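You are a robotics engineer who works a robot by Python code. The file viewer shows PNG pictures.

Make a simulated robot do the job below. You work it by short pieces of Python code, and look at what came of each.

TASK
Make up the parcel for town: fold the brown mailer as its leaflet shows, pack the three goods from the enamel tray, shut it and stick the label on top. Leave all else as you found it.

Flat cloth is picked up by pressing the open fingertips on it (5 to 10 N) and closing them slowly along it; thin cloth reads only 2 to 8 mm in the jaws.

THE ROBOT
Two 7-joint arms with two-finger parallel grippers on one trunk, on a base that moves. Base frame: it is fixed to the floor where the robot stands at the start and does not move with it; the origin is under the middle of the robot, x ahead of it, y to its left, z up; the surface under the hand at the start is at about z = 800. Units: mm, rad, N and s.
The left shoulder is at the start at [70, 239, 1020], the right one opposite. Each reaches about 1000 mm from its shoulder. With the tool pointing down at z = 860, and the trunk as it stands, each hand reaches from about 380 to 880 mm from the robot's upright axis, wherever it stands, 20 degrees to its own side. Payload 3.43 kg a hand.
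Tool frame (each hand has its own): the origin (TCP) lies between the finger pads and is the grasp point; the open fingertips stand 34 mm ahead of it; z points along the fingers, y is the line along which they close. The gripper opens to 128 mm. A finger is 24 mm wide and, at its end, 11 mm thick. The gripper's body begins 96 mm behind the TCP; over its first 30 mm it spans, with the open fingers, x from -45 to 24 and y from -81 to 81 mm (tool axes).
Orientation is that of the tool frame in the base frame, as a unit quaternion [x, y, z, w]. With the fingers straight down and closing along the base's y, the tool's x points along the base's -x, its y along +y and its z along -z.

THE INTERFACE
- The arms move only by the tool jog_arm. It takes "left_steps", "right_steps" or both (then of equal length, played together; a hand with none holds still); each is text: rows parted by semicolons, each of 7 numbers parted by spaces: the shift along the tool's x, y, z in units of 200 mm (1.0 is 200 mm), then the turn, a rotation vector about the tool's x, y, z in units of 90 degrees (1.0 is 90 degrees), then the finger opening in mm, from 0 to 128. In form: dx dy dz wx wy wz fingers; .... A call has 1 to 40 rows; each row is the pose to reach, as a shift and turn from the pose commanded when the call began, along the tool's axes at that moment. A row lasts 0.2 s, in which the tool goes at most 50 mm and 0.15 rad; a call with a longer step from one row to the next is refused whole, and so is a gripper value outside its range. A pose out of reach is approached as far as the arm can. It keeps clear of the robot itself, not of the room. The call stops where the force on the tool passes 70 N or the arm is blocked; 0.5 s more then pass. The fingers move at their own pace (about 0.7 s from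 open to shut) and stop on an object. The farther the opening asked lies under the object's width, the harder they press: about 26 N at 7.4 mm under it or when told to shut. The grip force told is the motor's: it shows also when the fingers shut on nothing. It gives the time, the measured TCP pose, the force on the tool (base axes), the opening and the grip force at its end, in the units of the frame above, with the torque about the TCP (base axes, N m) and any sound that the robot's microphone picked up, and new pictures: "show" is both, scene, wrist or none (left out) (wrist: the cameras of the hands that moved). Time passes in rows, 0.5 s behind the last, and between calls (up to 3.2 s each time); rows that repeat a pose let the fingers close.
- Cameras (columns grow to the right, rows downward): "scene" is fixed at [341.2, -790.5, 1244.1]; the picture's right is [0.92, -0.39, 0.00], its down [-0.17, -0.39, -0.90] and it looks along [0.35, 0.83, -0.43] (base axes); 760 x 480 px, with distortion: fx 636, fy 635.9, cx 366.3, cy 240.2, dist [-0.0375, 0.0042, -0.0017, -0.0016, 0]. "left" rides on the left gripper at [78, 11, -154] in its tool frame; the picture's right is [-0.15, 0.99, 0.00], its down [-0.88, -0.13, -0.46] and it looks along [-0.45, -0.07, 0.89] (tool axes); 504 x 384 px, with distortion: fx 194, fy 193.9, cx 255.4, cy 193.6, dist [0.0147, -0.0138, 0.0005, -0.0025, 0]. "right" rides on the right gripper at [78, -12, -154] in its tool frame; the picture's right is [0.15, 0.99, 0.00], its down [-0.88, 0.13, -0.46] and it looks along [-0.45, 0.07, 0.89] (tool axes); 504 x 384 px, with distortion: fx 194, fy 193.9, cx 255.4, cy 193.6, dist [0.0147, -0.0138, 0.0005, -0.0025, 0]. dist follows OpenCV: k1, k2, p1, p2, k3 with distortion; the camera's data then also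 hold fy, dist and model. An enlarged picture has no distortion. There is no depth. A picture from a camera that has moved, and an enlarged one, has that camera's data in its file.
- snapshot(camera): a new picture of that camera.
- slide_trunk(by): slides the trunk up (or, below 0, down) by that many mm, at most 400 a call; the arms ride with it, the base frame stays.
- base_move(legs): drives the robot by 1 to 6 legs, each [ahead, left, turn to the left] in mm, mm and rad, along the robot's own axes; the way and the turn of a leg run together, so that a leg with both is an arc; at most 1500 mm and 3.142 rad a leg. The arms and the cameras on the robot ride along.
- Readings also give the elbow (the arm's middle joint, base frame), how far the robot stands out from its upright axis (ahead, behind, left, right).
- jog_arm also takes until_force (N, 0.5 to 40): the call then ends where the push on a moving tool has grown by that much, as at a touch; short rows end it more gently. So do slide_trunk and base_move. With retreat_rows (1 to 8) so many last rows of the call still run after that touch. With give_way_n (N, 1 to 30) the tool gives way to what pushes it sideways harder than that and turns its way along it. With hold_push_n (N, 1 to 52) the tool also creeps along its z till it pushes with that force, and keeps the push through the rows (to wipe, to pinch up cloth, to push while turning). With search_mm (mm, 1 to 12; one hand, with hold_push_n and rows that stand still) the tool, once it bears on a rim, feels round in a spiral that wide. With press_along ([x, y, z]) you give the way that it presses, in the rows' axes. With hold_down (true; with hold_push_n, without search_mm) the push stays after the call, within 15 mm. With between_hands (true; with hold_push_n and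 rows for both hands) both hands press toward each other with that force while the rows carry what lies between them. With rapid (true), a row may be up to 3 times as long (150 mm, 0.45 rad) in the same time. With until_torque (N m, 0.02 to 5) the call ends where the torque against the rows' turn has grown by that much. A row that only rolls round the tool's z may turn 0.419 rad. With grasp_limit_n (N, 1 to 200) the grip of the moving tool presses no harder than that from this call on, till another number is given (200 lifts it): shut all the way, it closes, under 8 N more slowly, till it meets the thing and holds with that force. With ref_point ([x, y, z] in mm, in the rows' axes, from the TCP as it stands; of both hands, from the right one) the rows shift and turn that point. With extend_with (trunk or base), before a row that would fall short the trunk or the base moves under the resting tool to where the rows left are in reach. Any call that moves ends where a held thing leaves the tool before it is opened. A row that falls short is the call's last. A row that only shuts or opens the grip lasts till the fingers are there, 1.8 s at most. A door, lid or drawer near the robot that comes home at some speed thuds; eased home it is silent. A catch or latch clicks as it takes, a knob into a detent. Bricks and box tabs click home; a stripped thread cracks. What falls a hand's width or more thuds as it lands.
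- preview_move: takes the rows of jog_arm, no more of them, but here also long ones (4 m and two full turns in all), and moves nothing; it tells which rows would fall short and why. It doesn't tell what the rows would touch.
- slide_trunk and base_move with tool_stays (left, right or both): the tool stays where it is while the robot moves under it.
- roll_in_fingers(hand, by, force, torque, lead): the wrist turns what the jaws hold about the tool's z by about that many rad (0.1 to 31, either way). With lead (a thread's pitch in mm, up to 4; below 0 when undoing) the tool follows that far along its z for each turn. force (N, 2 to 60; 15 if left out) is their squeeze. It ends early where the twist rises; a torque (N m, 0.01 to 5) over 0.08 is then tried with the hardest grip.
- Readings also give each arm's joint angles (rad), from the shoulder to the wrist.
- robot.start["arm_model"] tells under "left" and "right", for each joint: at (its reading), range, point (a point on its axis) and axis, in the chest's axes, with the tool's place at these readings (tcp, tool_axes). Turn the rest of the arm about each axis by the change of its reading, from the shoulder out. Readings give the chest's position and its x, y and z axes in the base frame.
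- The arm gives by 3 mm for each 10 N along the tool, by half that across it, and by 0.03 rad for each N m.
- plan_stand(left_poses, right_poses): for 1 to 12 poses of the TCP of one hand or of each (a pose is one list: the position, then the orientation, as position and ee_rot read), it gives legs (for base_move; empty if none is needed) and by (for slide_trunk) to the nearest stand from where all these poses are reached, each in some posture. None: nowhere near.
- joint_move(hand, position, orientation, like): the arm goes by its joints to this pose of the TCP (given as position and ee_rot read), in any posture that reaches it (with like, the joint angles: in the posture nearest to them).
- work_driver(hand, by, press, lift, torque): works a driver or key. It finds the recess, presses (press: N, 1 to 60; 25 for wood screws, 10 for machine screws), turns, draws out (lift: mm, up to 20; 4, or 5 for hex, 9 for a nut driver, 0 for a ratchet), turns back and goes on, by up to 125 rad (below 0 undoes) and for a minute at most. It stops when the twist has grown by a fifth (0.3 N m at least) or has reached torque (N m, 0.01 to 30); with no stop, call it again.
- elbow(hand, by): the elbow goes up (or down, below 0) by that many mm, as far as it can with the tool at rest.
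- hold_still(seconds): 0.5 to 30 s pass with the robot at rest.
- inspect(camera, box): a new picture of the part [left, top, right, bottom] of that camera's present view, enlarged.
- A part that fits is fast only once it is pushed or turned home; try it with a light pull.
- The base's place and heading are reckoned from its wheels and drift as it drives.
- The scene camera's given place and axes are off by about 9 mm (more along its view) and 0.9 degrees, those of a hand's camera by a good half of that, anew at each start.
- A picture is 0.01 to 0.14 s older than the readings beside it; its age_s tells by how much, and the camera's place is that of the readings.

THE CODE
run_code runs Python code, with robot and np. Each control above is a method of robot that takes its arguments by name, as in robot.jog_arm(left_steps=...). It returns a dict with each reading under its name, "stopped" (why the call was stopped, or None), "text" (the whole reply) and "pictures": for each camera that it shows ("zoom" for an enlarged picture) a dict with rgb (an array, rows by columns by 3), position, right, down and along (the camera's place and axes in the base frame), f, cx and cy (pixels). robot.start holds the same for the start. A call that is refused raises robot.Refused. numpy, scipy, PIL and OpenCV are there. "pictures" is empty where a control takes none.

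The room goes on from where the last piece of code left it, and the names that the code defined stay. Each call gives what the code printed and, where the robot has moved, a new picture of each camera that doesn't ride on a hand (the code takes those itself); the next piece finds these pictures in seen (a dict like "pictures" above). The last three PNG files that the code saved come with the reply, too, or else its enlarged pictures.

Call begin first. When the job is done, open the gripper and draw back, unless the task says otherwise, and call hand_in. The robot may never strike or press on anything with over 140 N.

Request:
begin()

```text
The code runs in /workdir/runs/start0.
clock: 0.0
left_position: [520.9, 462.7, 1025.7]
left_ee_rot: [0.0, 1.0, -0.001, -0.001]
left_force: [0.1, -0.1, -0.2]
left_moment: [0.0, 0.0, 0.01]
left_finger_gap: 128.2
left_gripper_force: 0.1
left_joint angles: [2.021, 1.138, -1.499, 1.71, 1.843, -2.012, 0.641]
left_elbow: [257.5, 613.9, 1114.4]
right_position: [685.6, -90.6, 1038.0]
right_ee_rot: [0.0, 1.0, -0.002, -0.001]
right_force: [0.0, 0.5, -0.4]
right_moment: [-0.03, -0.01, 0.0]
right_finger_gap: 128.0
right_gripper_force: 0.1
right_joint angles: [1.829, 0.269, -1.286, 1.161, -1.473, 1.988, -2.194]
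right_elbow: [476.2, -322.0, 1136.6]
trunk travel left (down, up): [-500.0, 440.0]
robot x, y, heading: [-2.5, -1.7, 0.001]
stands out: [742.0, 299.0, 690.0, 405.0]
chest position: [4.5, 1.9, 1019.2]
chest axes: [[1.0, 0.0, -0.0042], [0.0, 1.0, -0.0015], [0.0042, 0.0015, 1.0]]
at 0 s; pictures: scene
```

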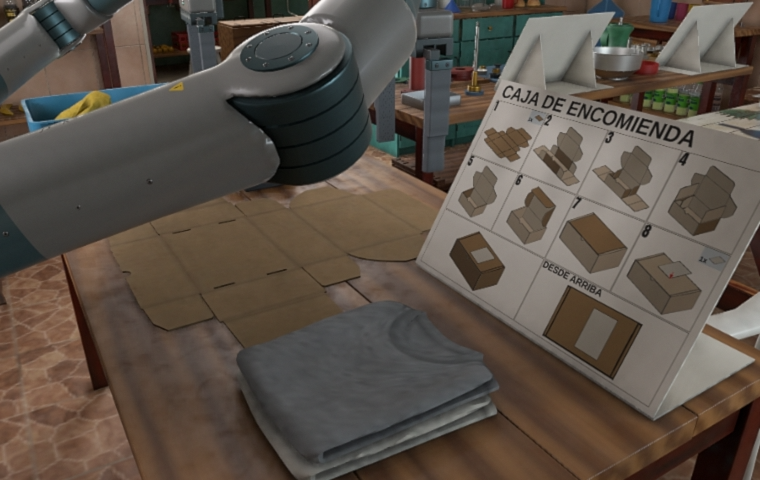

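```python
from PIL import Image
import json
def save(p,name):
    Image.fromarray(np.asarray(p['rgb']).astype(np.uint8)).save(name)
l=robot.snapshot(camera='left'); r=robot.snapshot(camera='right')
print(l['text']); print(l['pictures'].keys())
for k,v in l['pictures'].items(): print(k,{a:b for a,b in v.items() if a!='rgb'})
save(l['pictures']['left'],'l.png'); save(r['pictures']['right'],'r.png')
z=robot.inspect(camera='scene',box=[410,70,760,420])
save(z['pictures']['zoom'],'z.png')
print({a:b for a,b in z['pictures']['zoom'].items() if a!='rgb'}, z['pictures']['zoom']['rgb'].shape)
print(robot.start.keys())
print(robot.start['arm_model'])
```

```text
taken
dict_keys(['left'])
left {'position': array([ 443.9,  473.4, 1179.9]), 'right': array([ 0.1478,  0.989 , -0.0013]), 'down': array([ 0.8807, -0.131 ,  0.4552]), 'along': array([ 0.4499, -0.0684, -0.8904]), 'f': 194.0, 'cx': 255.4, 'cy': 193.6, 'fy': 193.9, 'dist': array([ 0.0147, -0.0138,  0.0005, -0.0025,  0.    ]), 'model': 'radial', 'age_s': 0.04}
{'position': array([ 341.2, -790.5, 1244.1]), 'right': array([ 0.9221, -0.3869,  0.    ]), 'down': array([-0.1656, -0.3948, -0.9037]), 'along': array([ 0.3496,  0.8333, -0.4281]), 'f': 853.6, 'cx': 217.7, 'cy': 231.8, 'age_s': 0.043} (479, 760, 3)
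dict_keys(['stopped', 'text', 'clock', 'left_position', 'left_ee_rot', 'left_force', 'left_moment', 'left_finger_gap', 'left_gripper_force', 'left_joint angles', 'left_elbow', 'right_position', 'right_ee_rot', 'right_force', 'right_moment', 'right_finger_gap', 'right_gripper_force', 'right_joint angles', 'right_elbow', 'trunk travel left (down, up)', 'robot x, y, heading', 'stands out', 'chest position', 'chest axes', 'pictures', 'arm_model'])
{'left': {'at': [2.02144, 1.13813, -1.49837, 1.70972, 1.84237, -2.01271, 0.63984], 'range': [[-1.15192, 2.96706], [-0.40143, 2.56563], [-2.56563, 2.56563], [0.03491, 2.51327], [-2.86234, 2.86234], [-2.00713, 2.00713], [-3.00197, 3.00197]], 'point': [[65.7, 161.8, 0.9], [65.7, 237.9, 1.0], [114.1, 354.6, 24.8], [252.6, 613.1, 95.6], [346.0, 582.3, 150.2], [511.3, 458.6, 249.0], [511.7, 458.7, 194.0]], 'axis': [[0.0, -1.0, -0.0015], [-0.4393, -0.0013, 0.8983], [-0.3766, -0.9076, -0.1855], [0.4971, -0.029, -0.8672], [-0.722, 0.5405, -0.432], [-0.597, -0.8022, -0.0061], [-0.0074, -0.002, 1.0]], 'slides': [False, False, False, False, False, False, False], 'tcp': [513.0, 459.1, 13.0], 'tool_axes': [[-1.0, -0.0002, -0.0074], [-0.0002, 1.0, 0.002], [0.0074, 0.002, -1.0]]}, 'right': {'at': [1.82928, 0.26808, -1.28683, 1.15977, -1.47306, 1.98723, -2.19318], 'range': [[-1.15192, 2.96706], [-0.40143, 2.56563], [-2.56563, 2.56563], [0.03491, 2.51327], [-2.86234, 2.86234], [-2.00713, 2.00713], [-3.00197, 3.00197]], 'point': [[65.7, -164.8, 0.4], [65.7, -241.0, 0.3], [185.4, -275.1, 32.4], [470.3, -324.4, 118.4], [553.0, -264.5, 165.6], [674.5, -94.6, 259.4], [674.9, -94.5, 204.4]], 'axis': [[0.0, -1.0, -0.0015], [0.2596, 0.0014, -0.9657], [0.9312, -0.2653, 0.2499], [-0.3209, -0.2715, 0.9074], [0.5305, 0.7421, 0.4097], [-0.8122, 0.5834, -0.005],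 [0.0075, 0.0017, -1.0]], 'slides': [False, False, False, False, False, False, False], 'tcp': [676.2, -94.2, 23.4], 'tool_axes': [[-1.0, 0.0005, -0.0075], [0.0005, 1.0, 0.0017], [0.0075, 0.0017, -1.0]]}}
at 0 s; pictures: l.png, r.png, z.png
```

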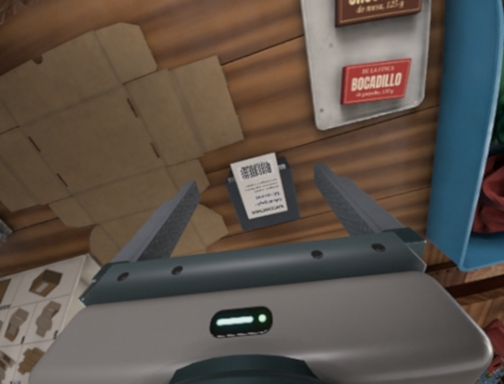

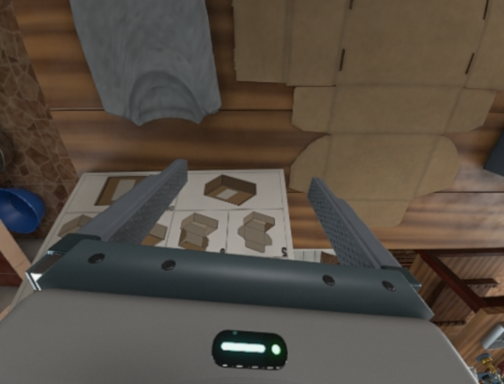

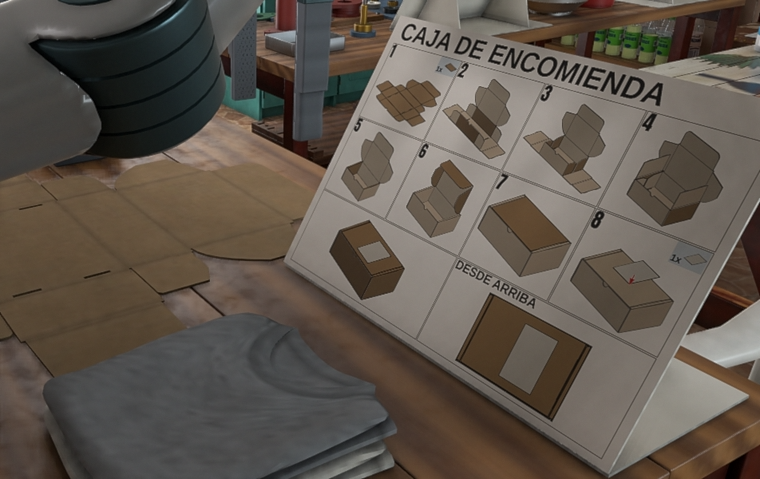

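```python
for i,b in enumerate([[470,95,590,195],[580,115,750,240],[450,155,570,255]]):
    z=robot.inspect(camera='scene',box=b)
    save(z['pictures']['zoom'],f'z{i}.png')
```

```text
at 0 s; pictures: z0.png, z1.png, z2.png
```

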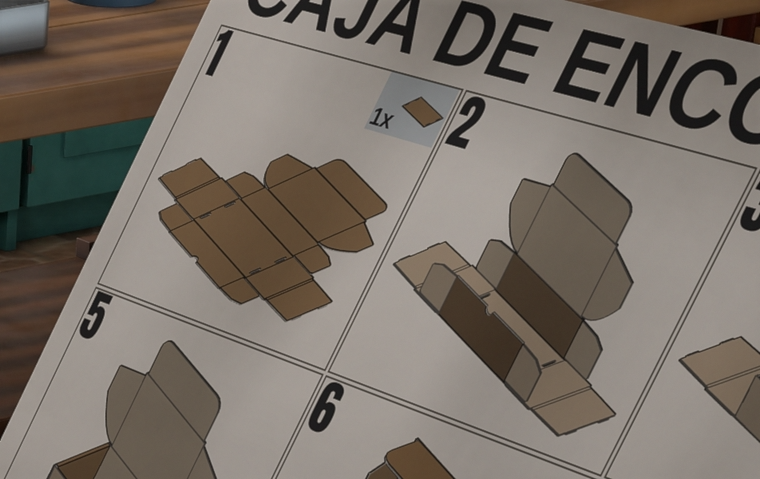

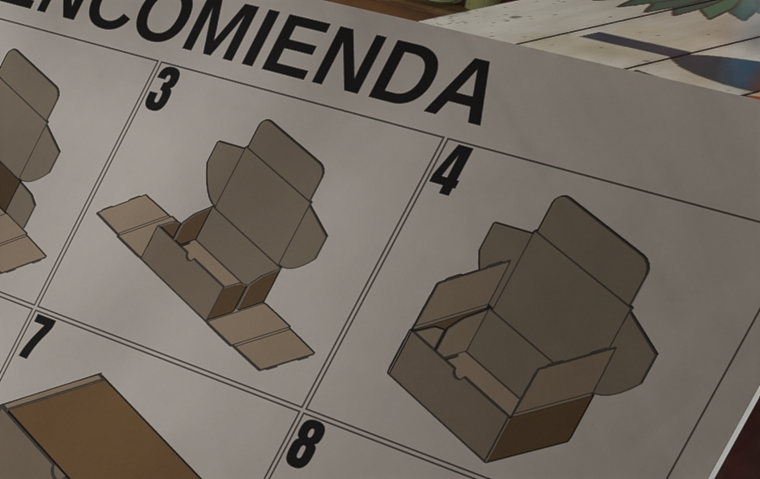

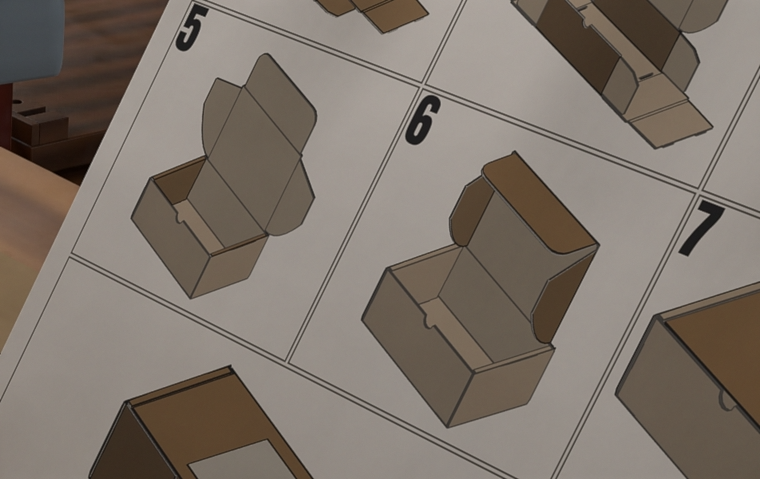

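```python
for i,b in enumerate([[545,190,725,325],[520,250,670,390],[420,215,540,310]]):
    z=robot.inspect(camera='scene',box=b)
    save(z['pictures']['zoom'],f'z{i}.png')
```

```text
at 0 s; pictures: z0.png, z1.png, z2.png
```

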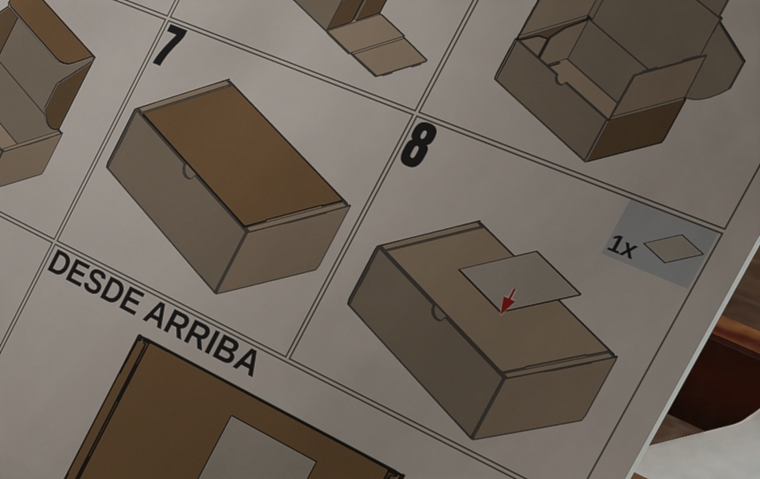

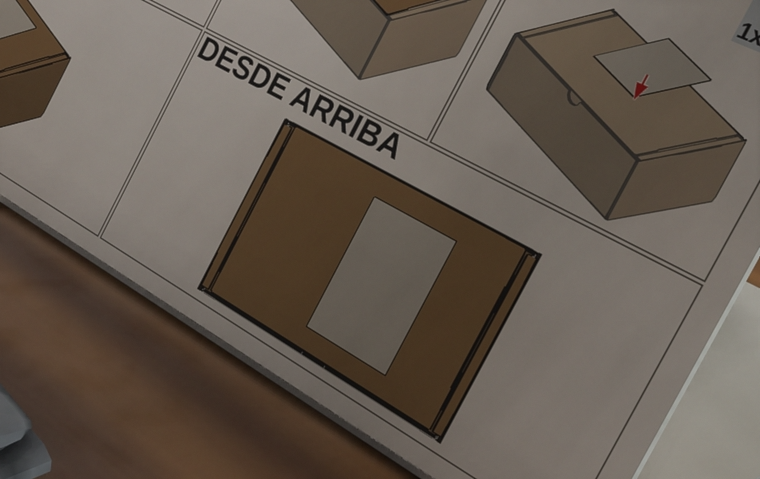

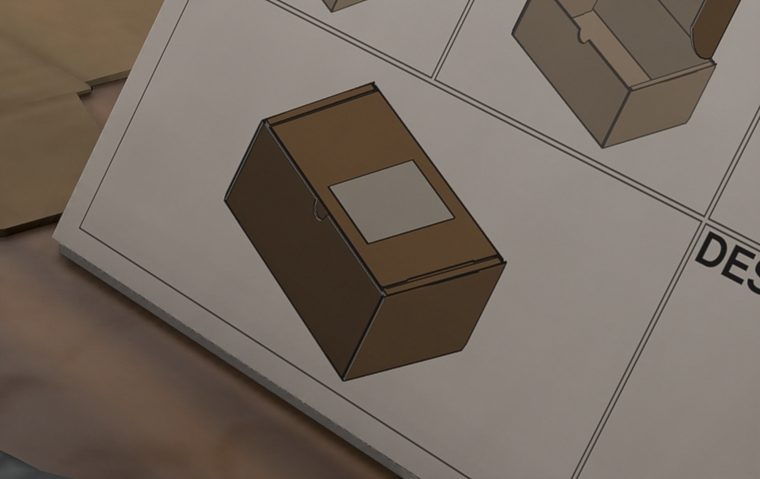

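```python
import cv2
from scipy.spatial.transform import Rotation as Rot, Slerp
np.set_printoptions(precision=3, suppress=True, linewidth=160)
def proj(p,X):
    X=np.atleast_2d(np.asarray(X,float)); d=X-p['position']
    z=d@p['along']; x=d@p['right']/z; y=d@p['down']/z
    if 'dist' in p:
        k1,k2,p1,p2,k3=p['dist']; r2=x*x+y*y
        rad=1+k1*r2+k2*r2*r2+k3*r2**3
        x,y=x*rad+2*p1*x*y+p2*(r2+2*x*x), y*rad+p1*(r2+2*y*y)+2*p2*x*y
        bad=(r2>3.2)|(z<=0)
    else: bad=z<=0
    uv=np.stack([p['f']*x+p['cx'],p.get('fy',p['f'])*y+p['cy']],-1)
    uv[bad]=-1e4
    return uv
def ray(p,uv):
    uv=np.atleast_2d(np.asarray(uv,float))
    K=np.array([[p['f'],0,p['cx']],[0,p.get('fy',p['f']),p['cy']],[0,0,1]])
    d=np.array(p['dist'],float) if 'dist' in p else np.zeros(5)
    n=cv2.undistortPointsIter(uv.reshape(-1,1,2),K,d,None,None,(3,50,1e-9)).reshape(-1,2)
    v=n[:,:1]*p['right']+n[:,1:]*p['down']+p['along']
    return v/np.linalg.norm(v,axis=1,keepdims=True)
def onz(p,uv,z):
    v=ray(p,uv); t=(z-p['position'][2])/v[:,2]
    return p['position']+v*t[:,None]
def tri(obs):
    A=np.zeros((3,3));b=np.zeros(3)
    for p,uv in obs:
        v=ray(p,uv)[0]; M=np.eye(3)-np.outer(v,v); A+=M; b+=M@p['position']
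    X=np.linalg.solve(A,b)
    return X,[float(np.linalg.norm(np.cross(X-p['position'],ray(p,uv)[0]))) for p,uv in obs]
def top(p,xr,yr,z,s=1.5,grid=50):
    # image: up=+x, left=+y
    xs=np.arange(xr[1],xr[0],-1/s); ys=np.arange(yr[1],yr[0],-1/s)
    YY,XX=np.meshgrid(ys,xs)
    uv=proj(p,np.stack([XX.ravel(),YY.ravel(),np.full(XX.size,z)],-1)).reshape(XX.shape+(2,)).astype(np.float32)
    im=cv2.remap(np.asarray(p['rgb']).astype(np.uint8),uv[...,0],uv[...,1],cv2.INTER_CUBIC)
    im=np.ascontiguousarray(im)
    if grid:
        for x in np.arange(np.ceil(xr[0]/grid)*grid,xr[1],grid):
            r=int(round((xr[1]-x)*s)); cv2.putText(im,str(int(x)),(0,r+4),0,0.4,(255,255,0),1)
            for y in np.arange(np.ceil(yr[0]/grid)*grid,yr[1],grid):
                c=int(round((yr[1]-y)*s)); cv2.drawMarker(im,(c,r),(0,255,255),cv2.MARKER_CROSS,5,1)
        for y in np.arange(np.ceil(yr[0]/grid)*grid,yr[1],grid):
            c=int(round((yr[1]-y)*s)); cv2.putText(im,str(int(y)),(c-12,12),0,0.4,(255,255,0),1)
    return im
def sv(im,name): Image.fromarray(im).save(name)
pl=l['pictures']['left']; pr=r['pictures']['right']
sv(top(pl,(300,1000),(-200,900),800,1),'l.png')
sv(top(pr,(300,1000),(-600,500),800,1),'r.png')
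sv(top(robot.start['pictures']['scene'],(300,1000),(-600,500),800,1),'s.png')
```

```text
at 0 s; pictures: l.png, r.png, s.png
```

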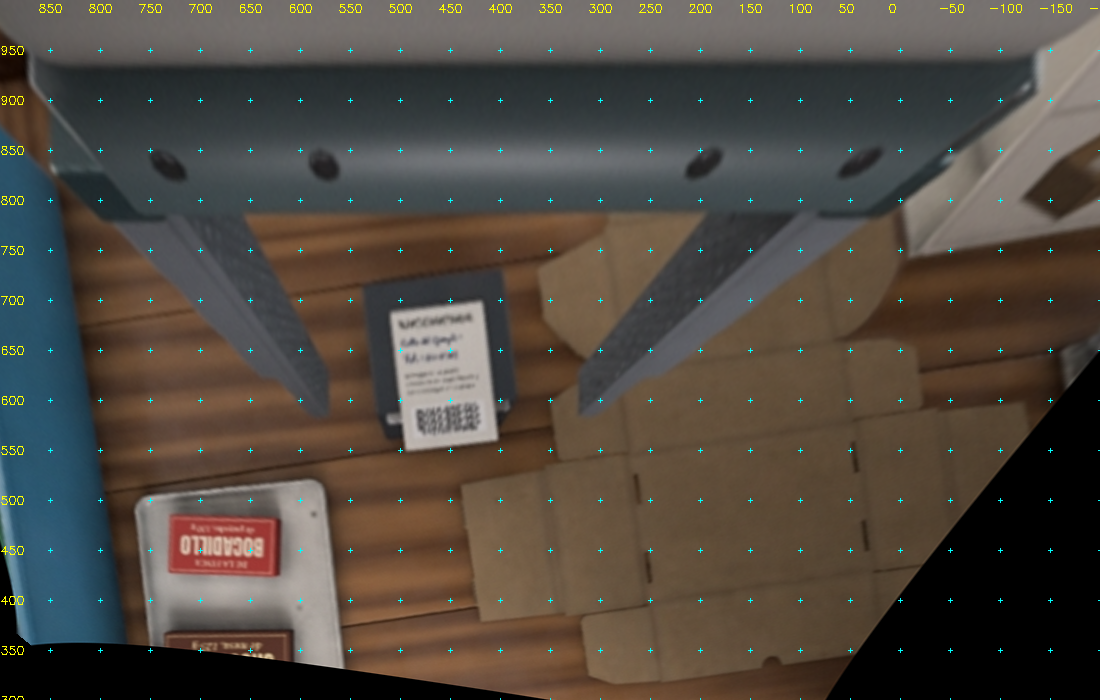

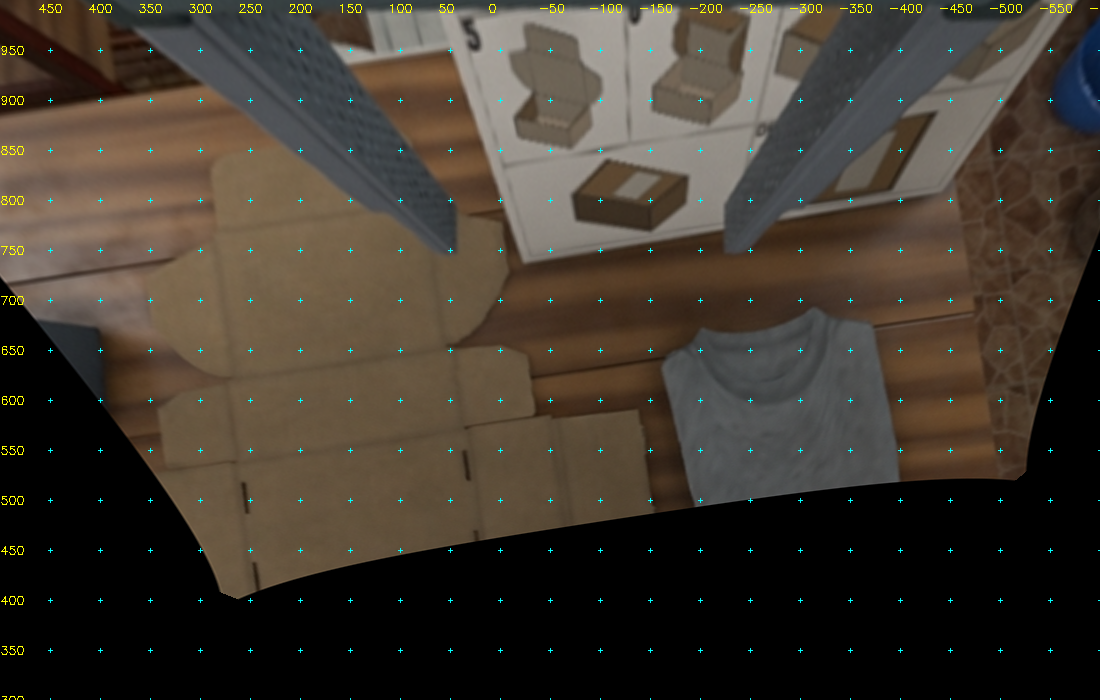

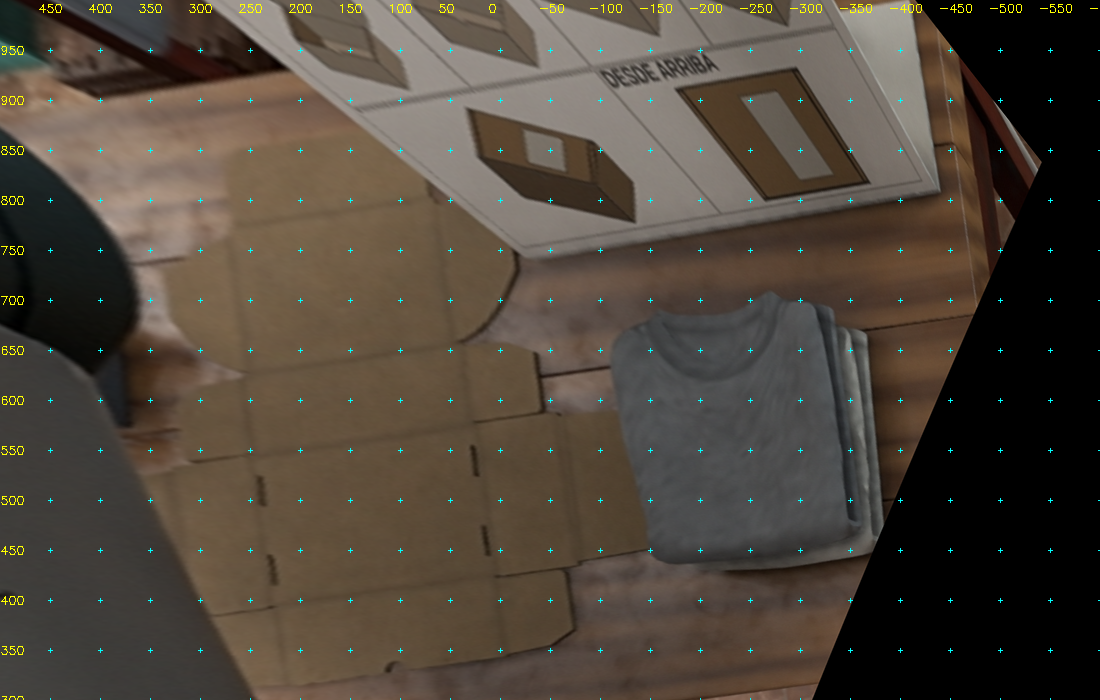

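```python
ST=dict(robot.start)
def upd(res):
    for k,v in res.items():
        if k not in('pictures','text'): ST[k]=v
    return res
def pos(h): return np.array(ST[h+'_position'],float)
def rot(h): return Rot.from_quat(ST[h+'_ee_rot'])
GAP={'left':128.,'right':128.}
CMD={h:(pos(h),rot(h)) for h in('left','right')}
def sync(h=None):
    for k in ([h] if h else ['left','right']): CMD[k]=(pos(k),rot(k))
def mkR(z,y=None,x=None):
    z=np.array(z,float); z/=np.linalg.norm(z)
    if y is not None:
        y=np.array(y,float); y-=z*(y@z); y/=np.linalg.norm(y); x=np.cross(y,z)
    else:
        x=np.array(x,float); x-=z*(x@z); x/=np.linalg.norm(x); y=np.cross(z,x)
    return Rot.from_matrix(np.stack([x,y,z],1))
DOWN=mkR([0,0,-1],[0,1,0])
def Rz(d): return Rot.from_euler('z',d,degrees=True)
def Ry(d): return Rot.from_euler('y',d,degrees=True)
def Rx(d): return Rot.from_euler('x',d,degrees=True)
def nsteps(a,b,step,astep):
    return max(1,int(np.ceil(np.linalg.norm(b[0]-a[0])/step-1e-6)),int(np.ceil((a[1].inv()*b[1]).magnitude()/astep-1e-6)))
def lerp(a,b,t):
    return (a[0]+(b[0]-a[0])*t, a[1]*Rot.from_rotvec((a[1].inv()*b[1]).as_rotvec()*t))
def rowtxt(h,poses):
    p0,R0=CMD[h]; out=[]
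    for p,R,g in poses:
        d=R0.inv().apply(p-p0)/200; w=(R0.inv()*R).as_rotvec()/(np.pi/2)
        out.append(' '.join(f'{v:.5f}' for v in list(d)+list(w))+f' {g:.1f}')
    return '; '.join(out)
def rep(res,hs=('left','right')):
    s=''
    for h in hs:
        s+=f"{h[0].upper()} p={np.round(pos(h),1)} F={np.array(ST[h+'_force'])} M={np.array(ST[h+'_moment'])} gap={ST[h+'_finger_gap']} gf={ST[h+'_gripper_force']} "
    if res.get('stopped'): s+=' STOPPED:'+str(res['stopped'])
    for line in res['text'].split('\n'):
        key=line.split(':')[0]
        if not(key.startswith('left_') or key.startswith('right_') or key in('clock','trunk travel left (down, up)','robot x, y, heading','stands out','chest position','chest axes')): s+=' | '+line
    print(s)
def play(P,quiet=False,**kw):
    # P: dict hand-> list of (p,R,g), equal length
    n=len(next(iter(P.values()))); res=None
    for i in range(0,n,40):
        a={h+'_steps':rowtxt(h,P[h][i:i+40]) for h in P}
        res=upd(robot.jog_arm(**a,**kw))
        for h in P:
            p,R,g=P[h][i:i+40][-1]; GAP[h]=g
            if res['stopped'] or 'hold_push_n' in kw or 'give_way_n' in kw or np.linalg.norm(p-pos(h))>12: sync(h)
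            else: CMD[h]=(p,R)
        if res['stopped']: break
    if not quiet or res['stopped']: rep(res,list(P))
    return res
def expand(W,step=40,astep=0.12):
    # W: dict hand -> list of waypoints (p,R,g) (None keeps)
    cur={h:(CMD[h][0],CMD[h][1],GAP[h]) for h in W}; P={h:[] for h in W}
    for i in range(len(next(iter(W.values())))):
        nx={}
        for h in W:
            w=tuple(W[h][i])+(None,)*3
            nx[h]=(cur[h][0] if w[0] is None else np.array(w[0],float), cur[h][1] if w[1] is None else w[1], cur[h][2] if w[2] is None else w[2])
        n=max(nsteps(cur[h],nx[h],step,astep) for h in W)
        for h in W:
            for k in range(1,n+1): P[h].append(lerp(cur[h],nx[h],k/n)+(nx[h][2],))
        cur=nx
    return P
def path(h,wps,step=40,astep=0.12,hold=1,**kw):
    P=expand({h:wps},step,astep); P[h]+=[P[h][-1]]*hold
    return play(P,**kw)
def go(h,p=None,R=None,g=None,**kw): return path(h,[(p,R,g)],**kw)
def both(wl,wr,step=40,astep=0.12,hold=1,**kw):
    P=expand({'left':wl,'right':wr},step,astep)
    for h in P: P[h]+=[P[h][-1]]*hold
    return play(P,**kw)
def prev(h,wps):
    P=[(np.array(w[0],float),w[1],GAP[h]) for w in wps]
    r=robot.preview_move(**{h+'_steps':rowtxt(h,P)}); print(r['text']); return r
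def snap(c,name=None):
    p=robot.snapshot(camera=c)['pictures'][c]
    if name: save(p,name)
    return p
def zoom(c,box,name=None):
    p=robot.inspect(camera=c,box=[int(round(b)) for b in box])['pictures']['zoom']
    if name: save(p,name)
    return p
prev('left',[([480,250,1060],DOWN)])
prev('right',[([560,-150,1100],DOWN)])
both([([480,300,1080],Rz(8)*DOWN,None)],[([520,-120,1120],Rz(8)*DOWN,None)])
pl=snap('left','l.png'); pr=snap('right','r.png')
```

```text
every row is in reach
every row is in reach
L p=[ 476.5  299.4 1080.8] F=[ 0.  -1.4 -0.4] M=[ 0.   -0.02  0.  ] gap=128.2 gf=0.1 R p=[ 516.4 -120.8 1119.5] F=[ 0.6 -0.6  0. ] M=[-0.01  0.03  0.01] gap=128.0 gf=0.0  | left joints allow a turn about the tool's z of: [4.189, -2.094] | right joints allow a turn about the tool's z of: [5.585, -1.047]
at 3 s; pictures: scene, l.png, r.png
```

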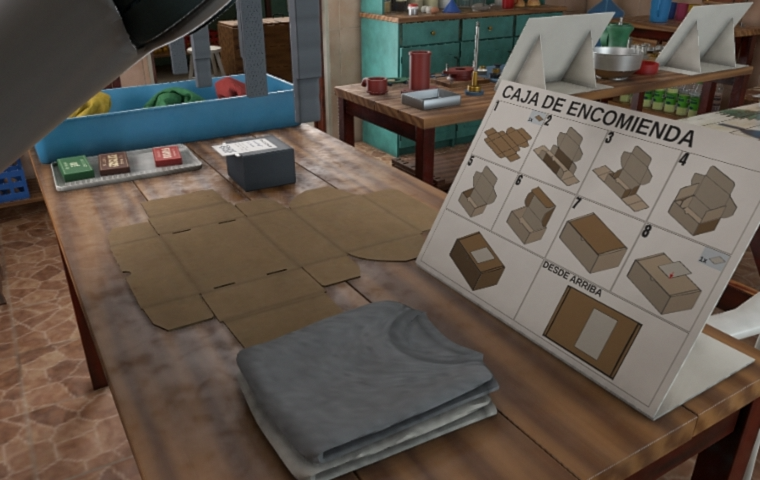

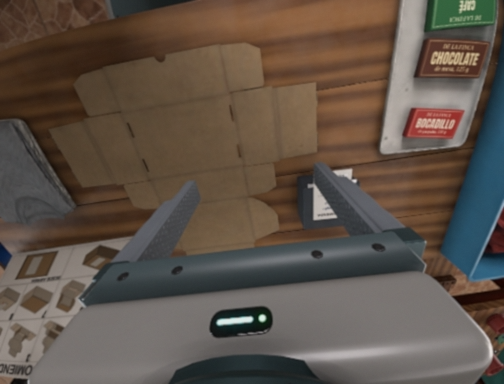

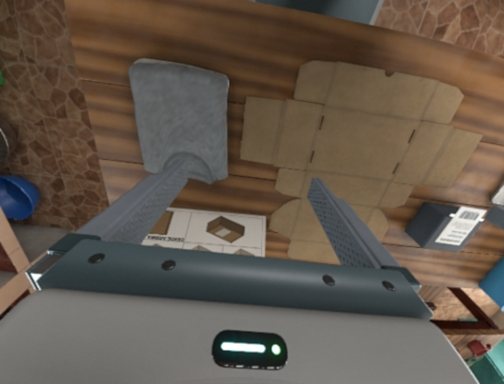

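```python
sync()
zl=zoom('left',[40,20,330,240]); zr=zoom('right',[225,40,500,250])
sv(top(zl,(180,900),(-200,500),802,1.5),'l.png')
sv(top(zr,(180,900),(-200,500),802,1.5),'r.png')
zs=zoom('scene',[90,160,440,370],'s.png')
```

```text
at 3 s; pictures: l.png, r.png, s.png
```

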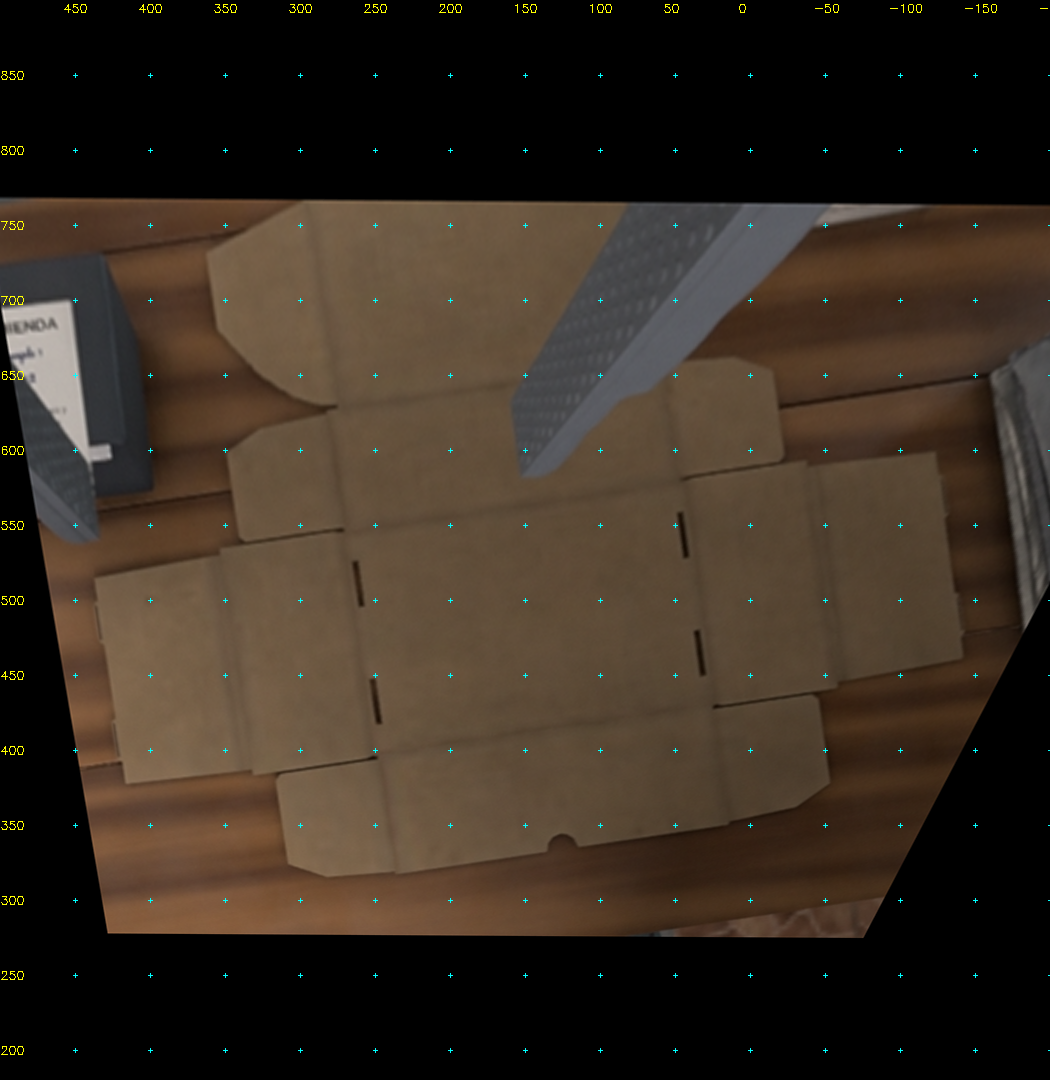

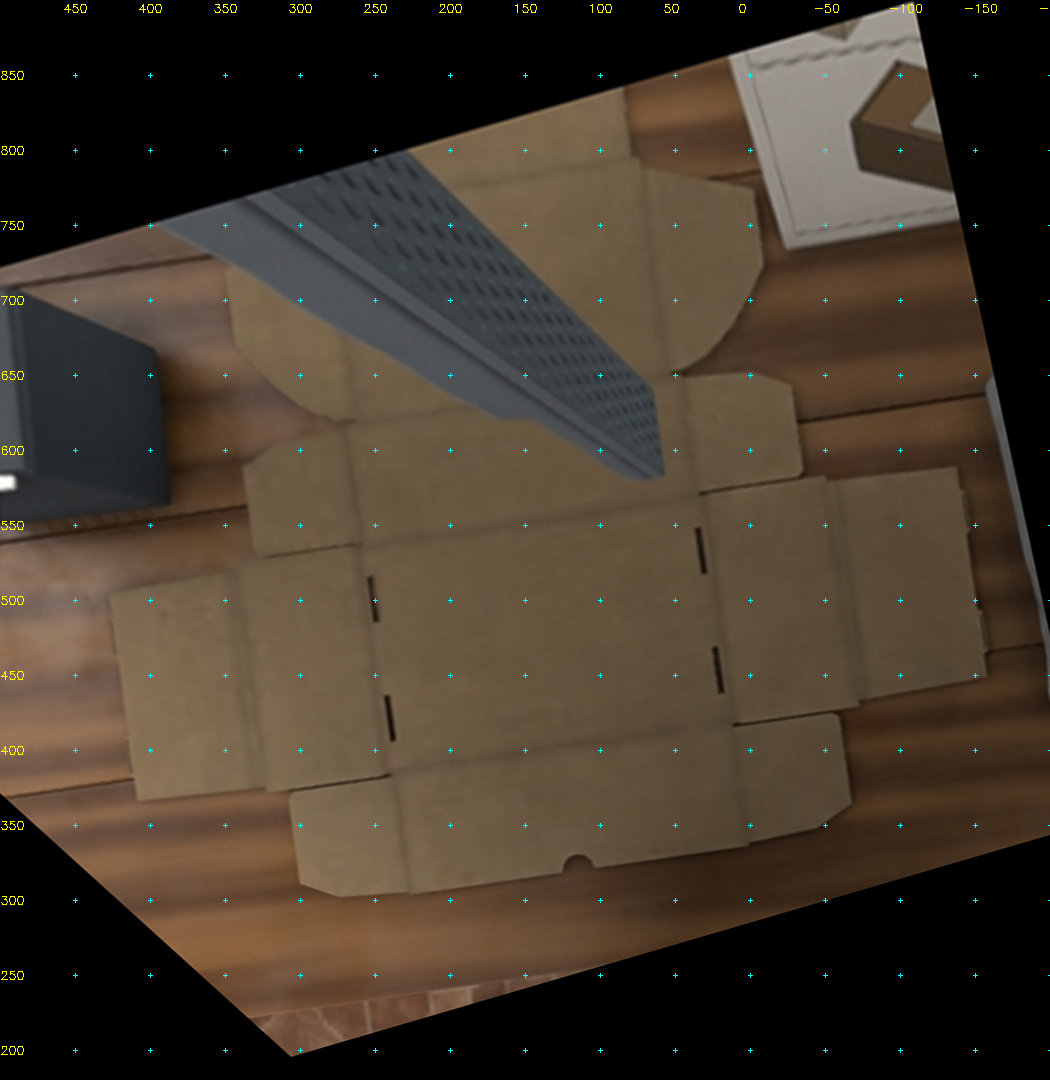

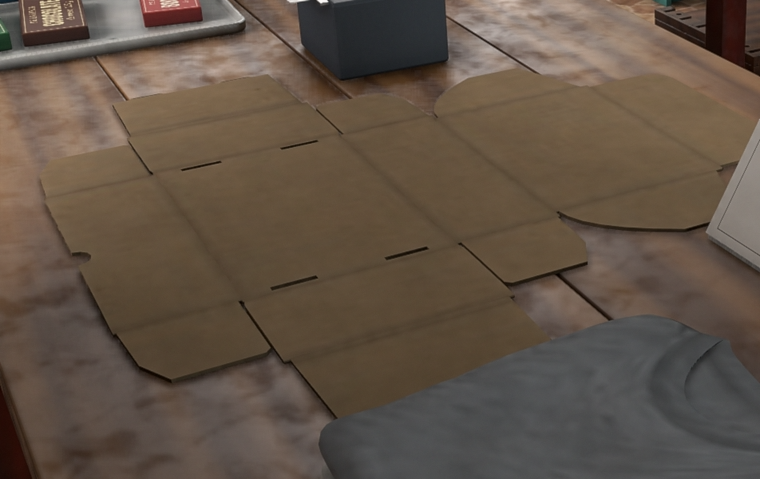

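```python
res=upd(robot.base_move(legs=[[-60,55,0.0],[0,0,0.146]]))
print(res['text']); sync()
pl=snap('left','l.png'); pr=snap('right','r.png')
```

```text
clock: 4.7
left_position: [369.7, 418.9, 1081.7]
left_ee_rot: [-0.142, 0.99, 0.001, -0.001]
left_force: [0.6, 0.0, -0.9]
left_moment: [-0.01, -0.01, 0.0]
left_finger_gap: 128.2
left_gripper_force: 0.0
left_joint angles: [2.334, 0.909, -1.742, 1.895, 2.154, -1.831, 1.162]
left_elbow: [142.6, 646.2, 1216.8]
right_position: [469.1, 10.3, 1119.2]
right_ee_rot: [-0.139, 0.99, 0.001, 0.001]
right_force: [-1.2, -0.2, -0.3]
right_moment: [-0.01, -0.02, 0.02]
right_finger_gap: 128.0
right_gripper_force: 0.1
right_joint angles: [2.234, 0.503, -1.588, 1.663, -0.956, 1.801, -2.049]
right_elbow: [374.6, -301.9, 1263.2]
trunk travel left (down, up): [-500.0, 440.0]
robot x, y, heading: [-60.6, 57.3, 0.145]
stands out: [566.0, 299.0, 636.0, 485.0]
chest position: [-55.2, 56.9, 1019.8]
chest axes: [[0.9898, 0.1423, -0.0035], [-0.1423, 0.9898, -0.0013], [0.0032, 0.0018, 1.0]]
at 5 s; pictures: scene, l.png, r.png
```

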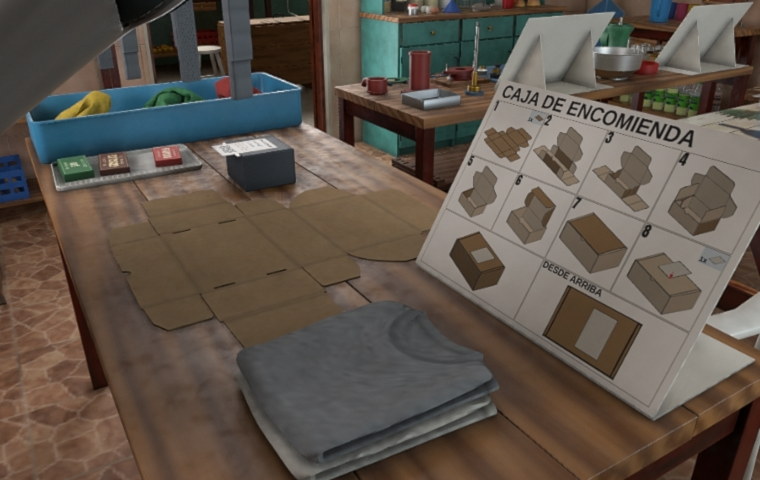

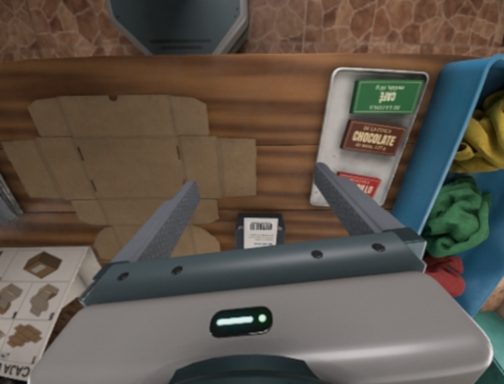

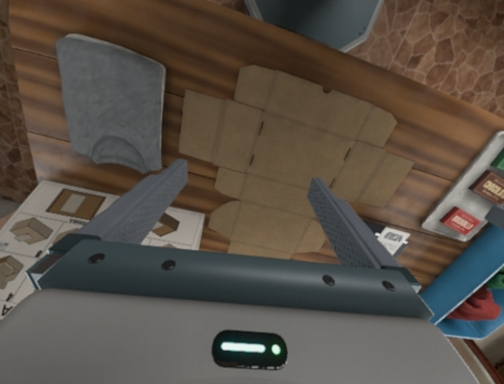

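```python
WO=np.array([480,135,800.]); WR=Rz(8.4)
def toW(p): return WR.inv().apply(np.array(p,float)-WO)
def frW(p): return WR.apply(p)+WO
def pos(h): return toW(ST[h+'_position'])
def rot(h): return WR.inv()*Rot.from_quat(ST[h+'_ee_rot'])
def force(h): return WR.inv().apply(ST[h+'_force'])
def mom(h): return WR.inv().apply(ST[h+'_moment'])
def rep(res,hs=('left','right')):
    s=''
    for h in hs:
        s+=f"{h[0].upper()} p={np.round(pos(h),1)} F={np.round(force(h),1)} M={np.round(mom(h),2)} gap={ST[h+'_finger_gap']} gf={ST[h+'_gripper_force']} "
    if res.get('stopped'): s+=' STOPPED:'+str(res['stopped'])
    for line in res['text'].split('\n'):
        key=line.split(':')[0]
        if not(key.startswith('left_') or key.startswith('right_') or 'joints allow' in key or key in('clock','trunk travel left (down, up)','robot x, y, heading','stands out','chest position','chest axes')): s+=' | '+line
    print(s)
CAL={c:np.zeros(6) for c in('left','right','scene')}
def rawW(p,c):
    q=dict(p); q['position']=toW(p['position'])
    for k in('right','down','along'): q[k]=WR.inv().apply(p[k])
    q['cam']=c; return q
def corr(q,cal=None):
    cal=CAL[q['cam']] if cal is None else cal
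    M=np.stack([q['right'],q['down'],q['along']],1)
    U,_,Vt=np.linalg.svd(M); M=U@Vt
    o=dict(q); o['position']=q['position']+M@cal[:3]
    M2=M@Rot.from_rotvec(cal[3:]).as_matrix()
    o['right'],o['down'],o['along']=M2.T; o['raw']=q
    return o
def snap(c,name=None):
    p=corr(rawW(robot.snapshot(camera=c)['pictures'][c],c))
    if name: save(p,name)
    return p
def zoom(c,box,name=None):
    p=corr(rawW(robot.inspect(camera=c,box=[int(round(b)) for b in box])['pictures']['zoom'],c))
    if name: save(p,name)
    return p
def zoomat(c,pts,name=None,pad=6,base=None):
    base=base or snap(c); uv=proj(base,pts); H,W_=base['rgb'].shape[:2]
    uv=uv[uv[:,0]>-5e3]
    b=[max(0,uv[:,0].min()-pad),max(0,uv[:,1].min()-pad),min(W_,uv[:,0].max()+pad),min(H,uv[:,1].max()+pad)]
    return zoom(c,b,name)
def rect(x0,x1,y0,y1,z0=0,z1=None):
    return np.array([[x,y,z] for x in(x0,x1) for y in(y0,y1) for z in([z0] if z1 is None else [z0,z1])],float)
sync()
print(pos('left'),pos('right'))
VIEWS=[]
def calview(h,p,R):
    go(h,p,R,quiet=True,hold=2); sync(h)
    b=snap(h); z=zoomat(h,rect(-165,90,-200,200),base=b)
    VIEWS.append((h,b,z)); print(h,pos(h))
go('left',[-50,380,280],DOWN)
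calview('right',[40,0,230],DOWN)
calview('right',[30,-40,200],Rz(-30)*DOWN)
calview('right',[60,30,200],Rz(35)*DOWN)
calview('right',[-30,0,170],Ry(20)*DOWN)
calview('right',[40,-60,150],Rx(20)*DOWN)
calview('right',[110,0,280],Ry(-15)*DOWN)
ims=[top(v[2],(-180,120),(-220,220),2,1.1) for v in VIEWS]
sv(np.vstack([np.hstack(ims[:3]),np.hstack(ims[3:6])]),'r.png')
```

```text
[-67.644 296.967 281.7  ] [ -29.   -121.77  319.2 ]
L p=[-47.7 378.6 277.8] F=[0.4 0.9 0.1] M=[-0.01  0.01  0.02] gap=128.2 gf=0.0 
right [ 38.597   0.568 230.3  ]
right [ 30.731 -39.008 199.7  ]
right [ 60.091  27.012 200.8  ]
right [-30.509   2.18  169.1  ]
right [ 41.051 -60.85  151.7  ]
right [108.966  -0.018 278.2  ]
at 17 s; pictures: scene, r.png
```

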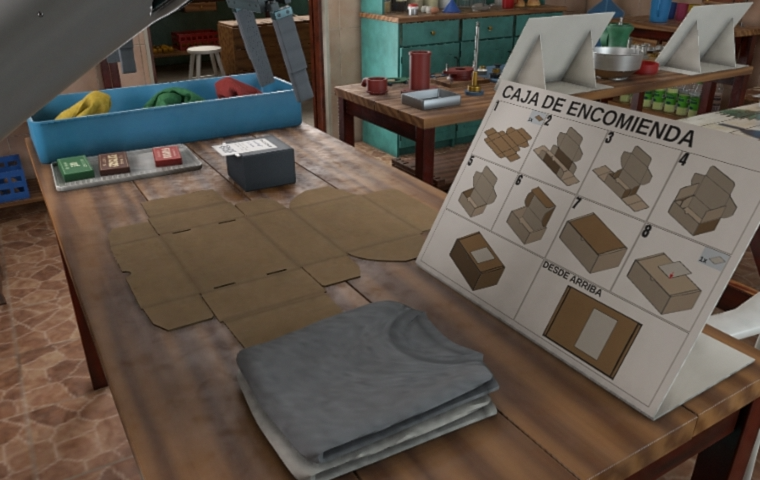

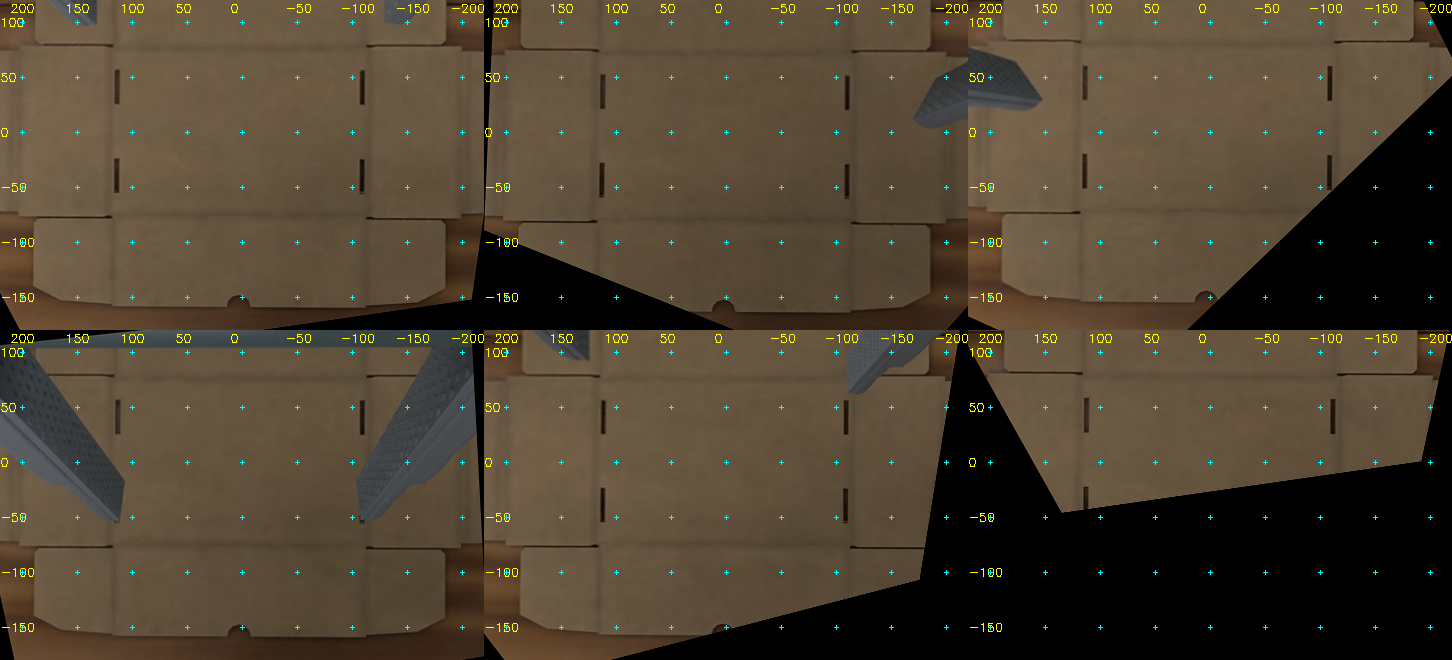

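```python
calview('right',[0,40,200],Rz(80)*DOWN)
calview('right',[0,-50,200],Rz(-70)*DOWN)
go('right',[-30,-330,280],DOWN)
calview('left',[40,0,230],DOWN)
calview('left',[30,40,200],Rz(30)*DOWN)
calview('left',[40,-20,200],Rz(-35)*DOWN)
calview('left',[0,-40,200],Rz(-80)*DOWN)
calview('left',[-10,0,170],Ry(15)*DOWN)
calview('left',[40,60,150],Rx(-20)*DOWN)
calview('left',[0,50,200],Rz(70)*DOWN)
go('left',[-30,330,280],DOWN)
ims=[top(v[2],(-180,120),(-220,220),2,1.1) for v in VIEWS[6:]]
sv(np.vstack([np.hstack(ims[:3]),np.hstack(ims[3:6]),np.hstack(ims[6:9])]),'r.png')
```

```text
right [ -2.008  39.113 199.9  ]
right [ -0.306 -49.992 199.   ]
R p=[ -27.6 -328.7  279.9] F=[ 0.4 -0.1  0.1] M=[ 0.03  0.03 -0.02] gap=128.0 gf=0.1 
left [ 38.77   -1.682 227.7  ]
left [ 31.954  40.466 201.3  ]
left [ 38.593 -21.367 200.5  ]
left [ -0.637 -39.228 199.6  ]
left [ -9.727   0.527 169.   ]
left [ 40.118  62.207 152.3  ]
left [  0.828  46.68  197.5  ]
L p=[-31.8 331.7 277.7] F=[-0.9 -0.3 -0.2] M=[-0.01 -0.01  0.01] gap=128.2 gf=0.1
at 48 s; pictures: scene, r.png
```

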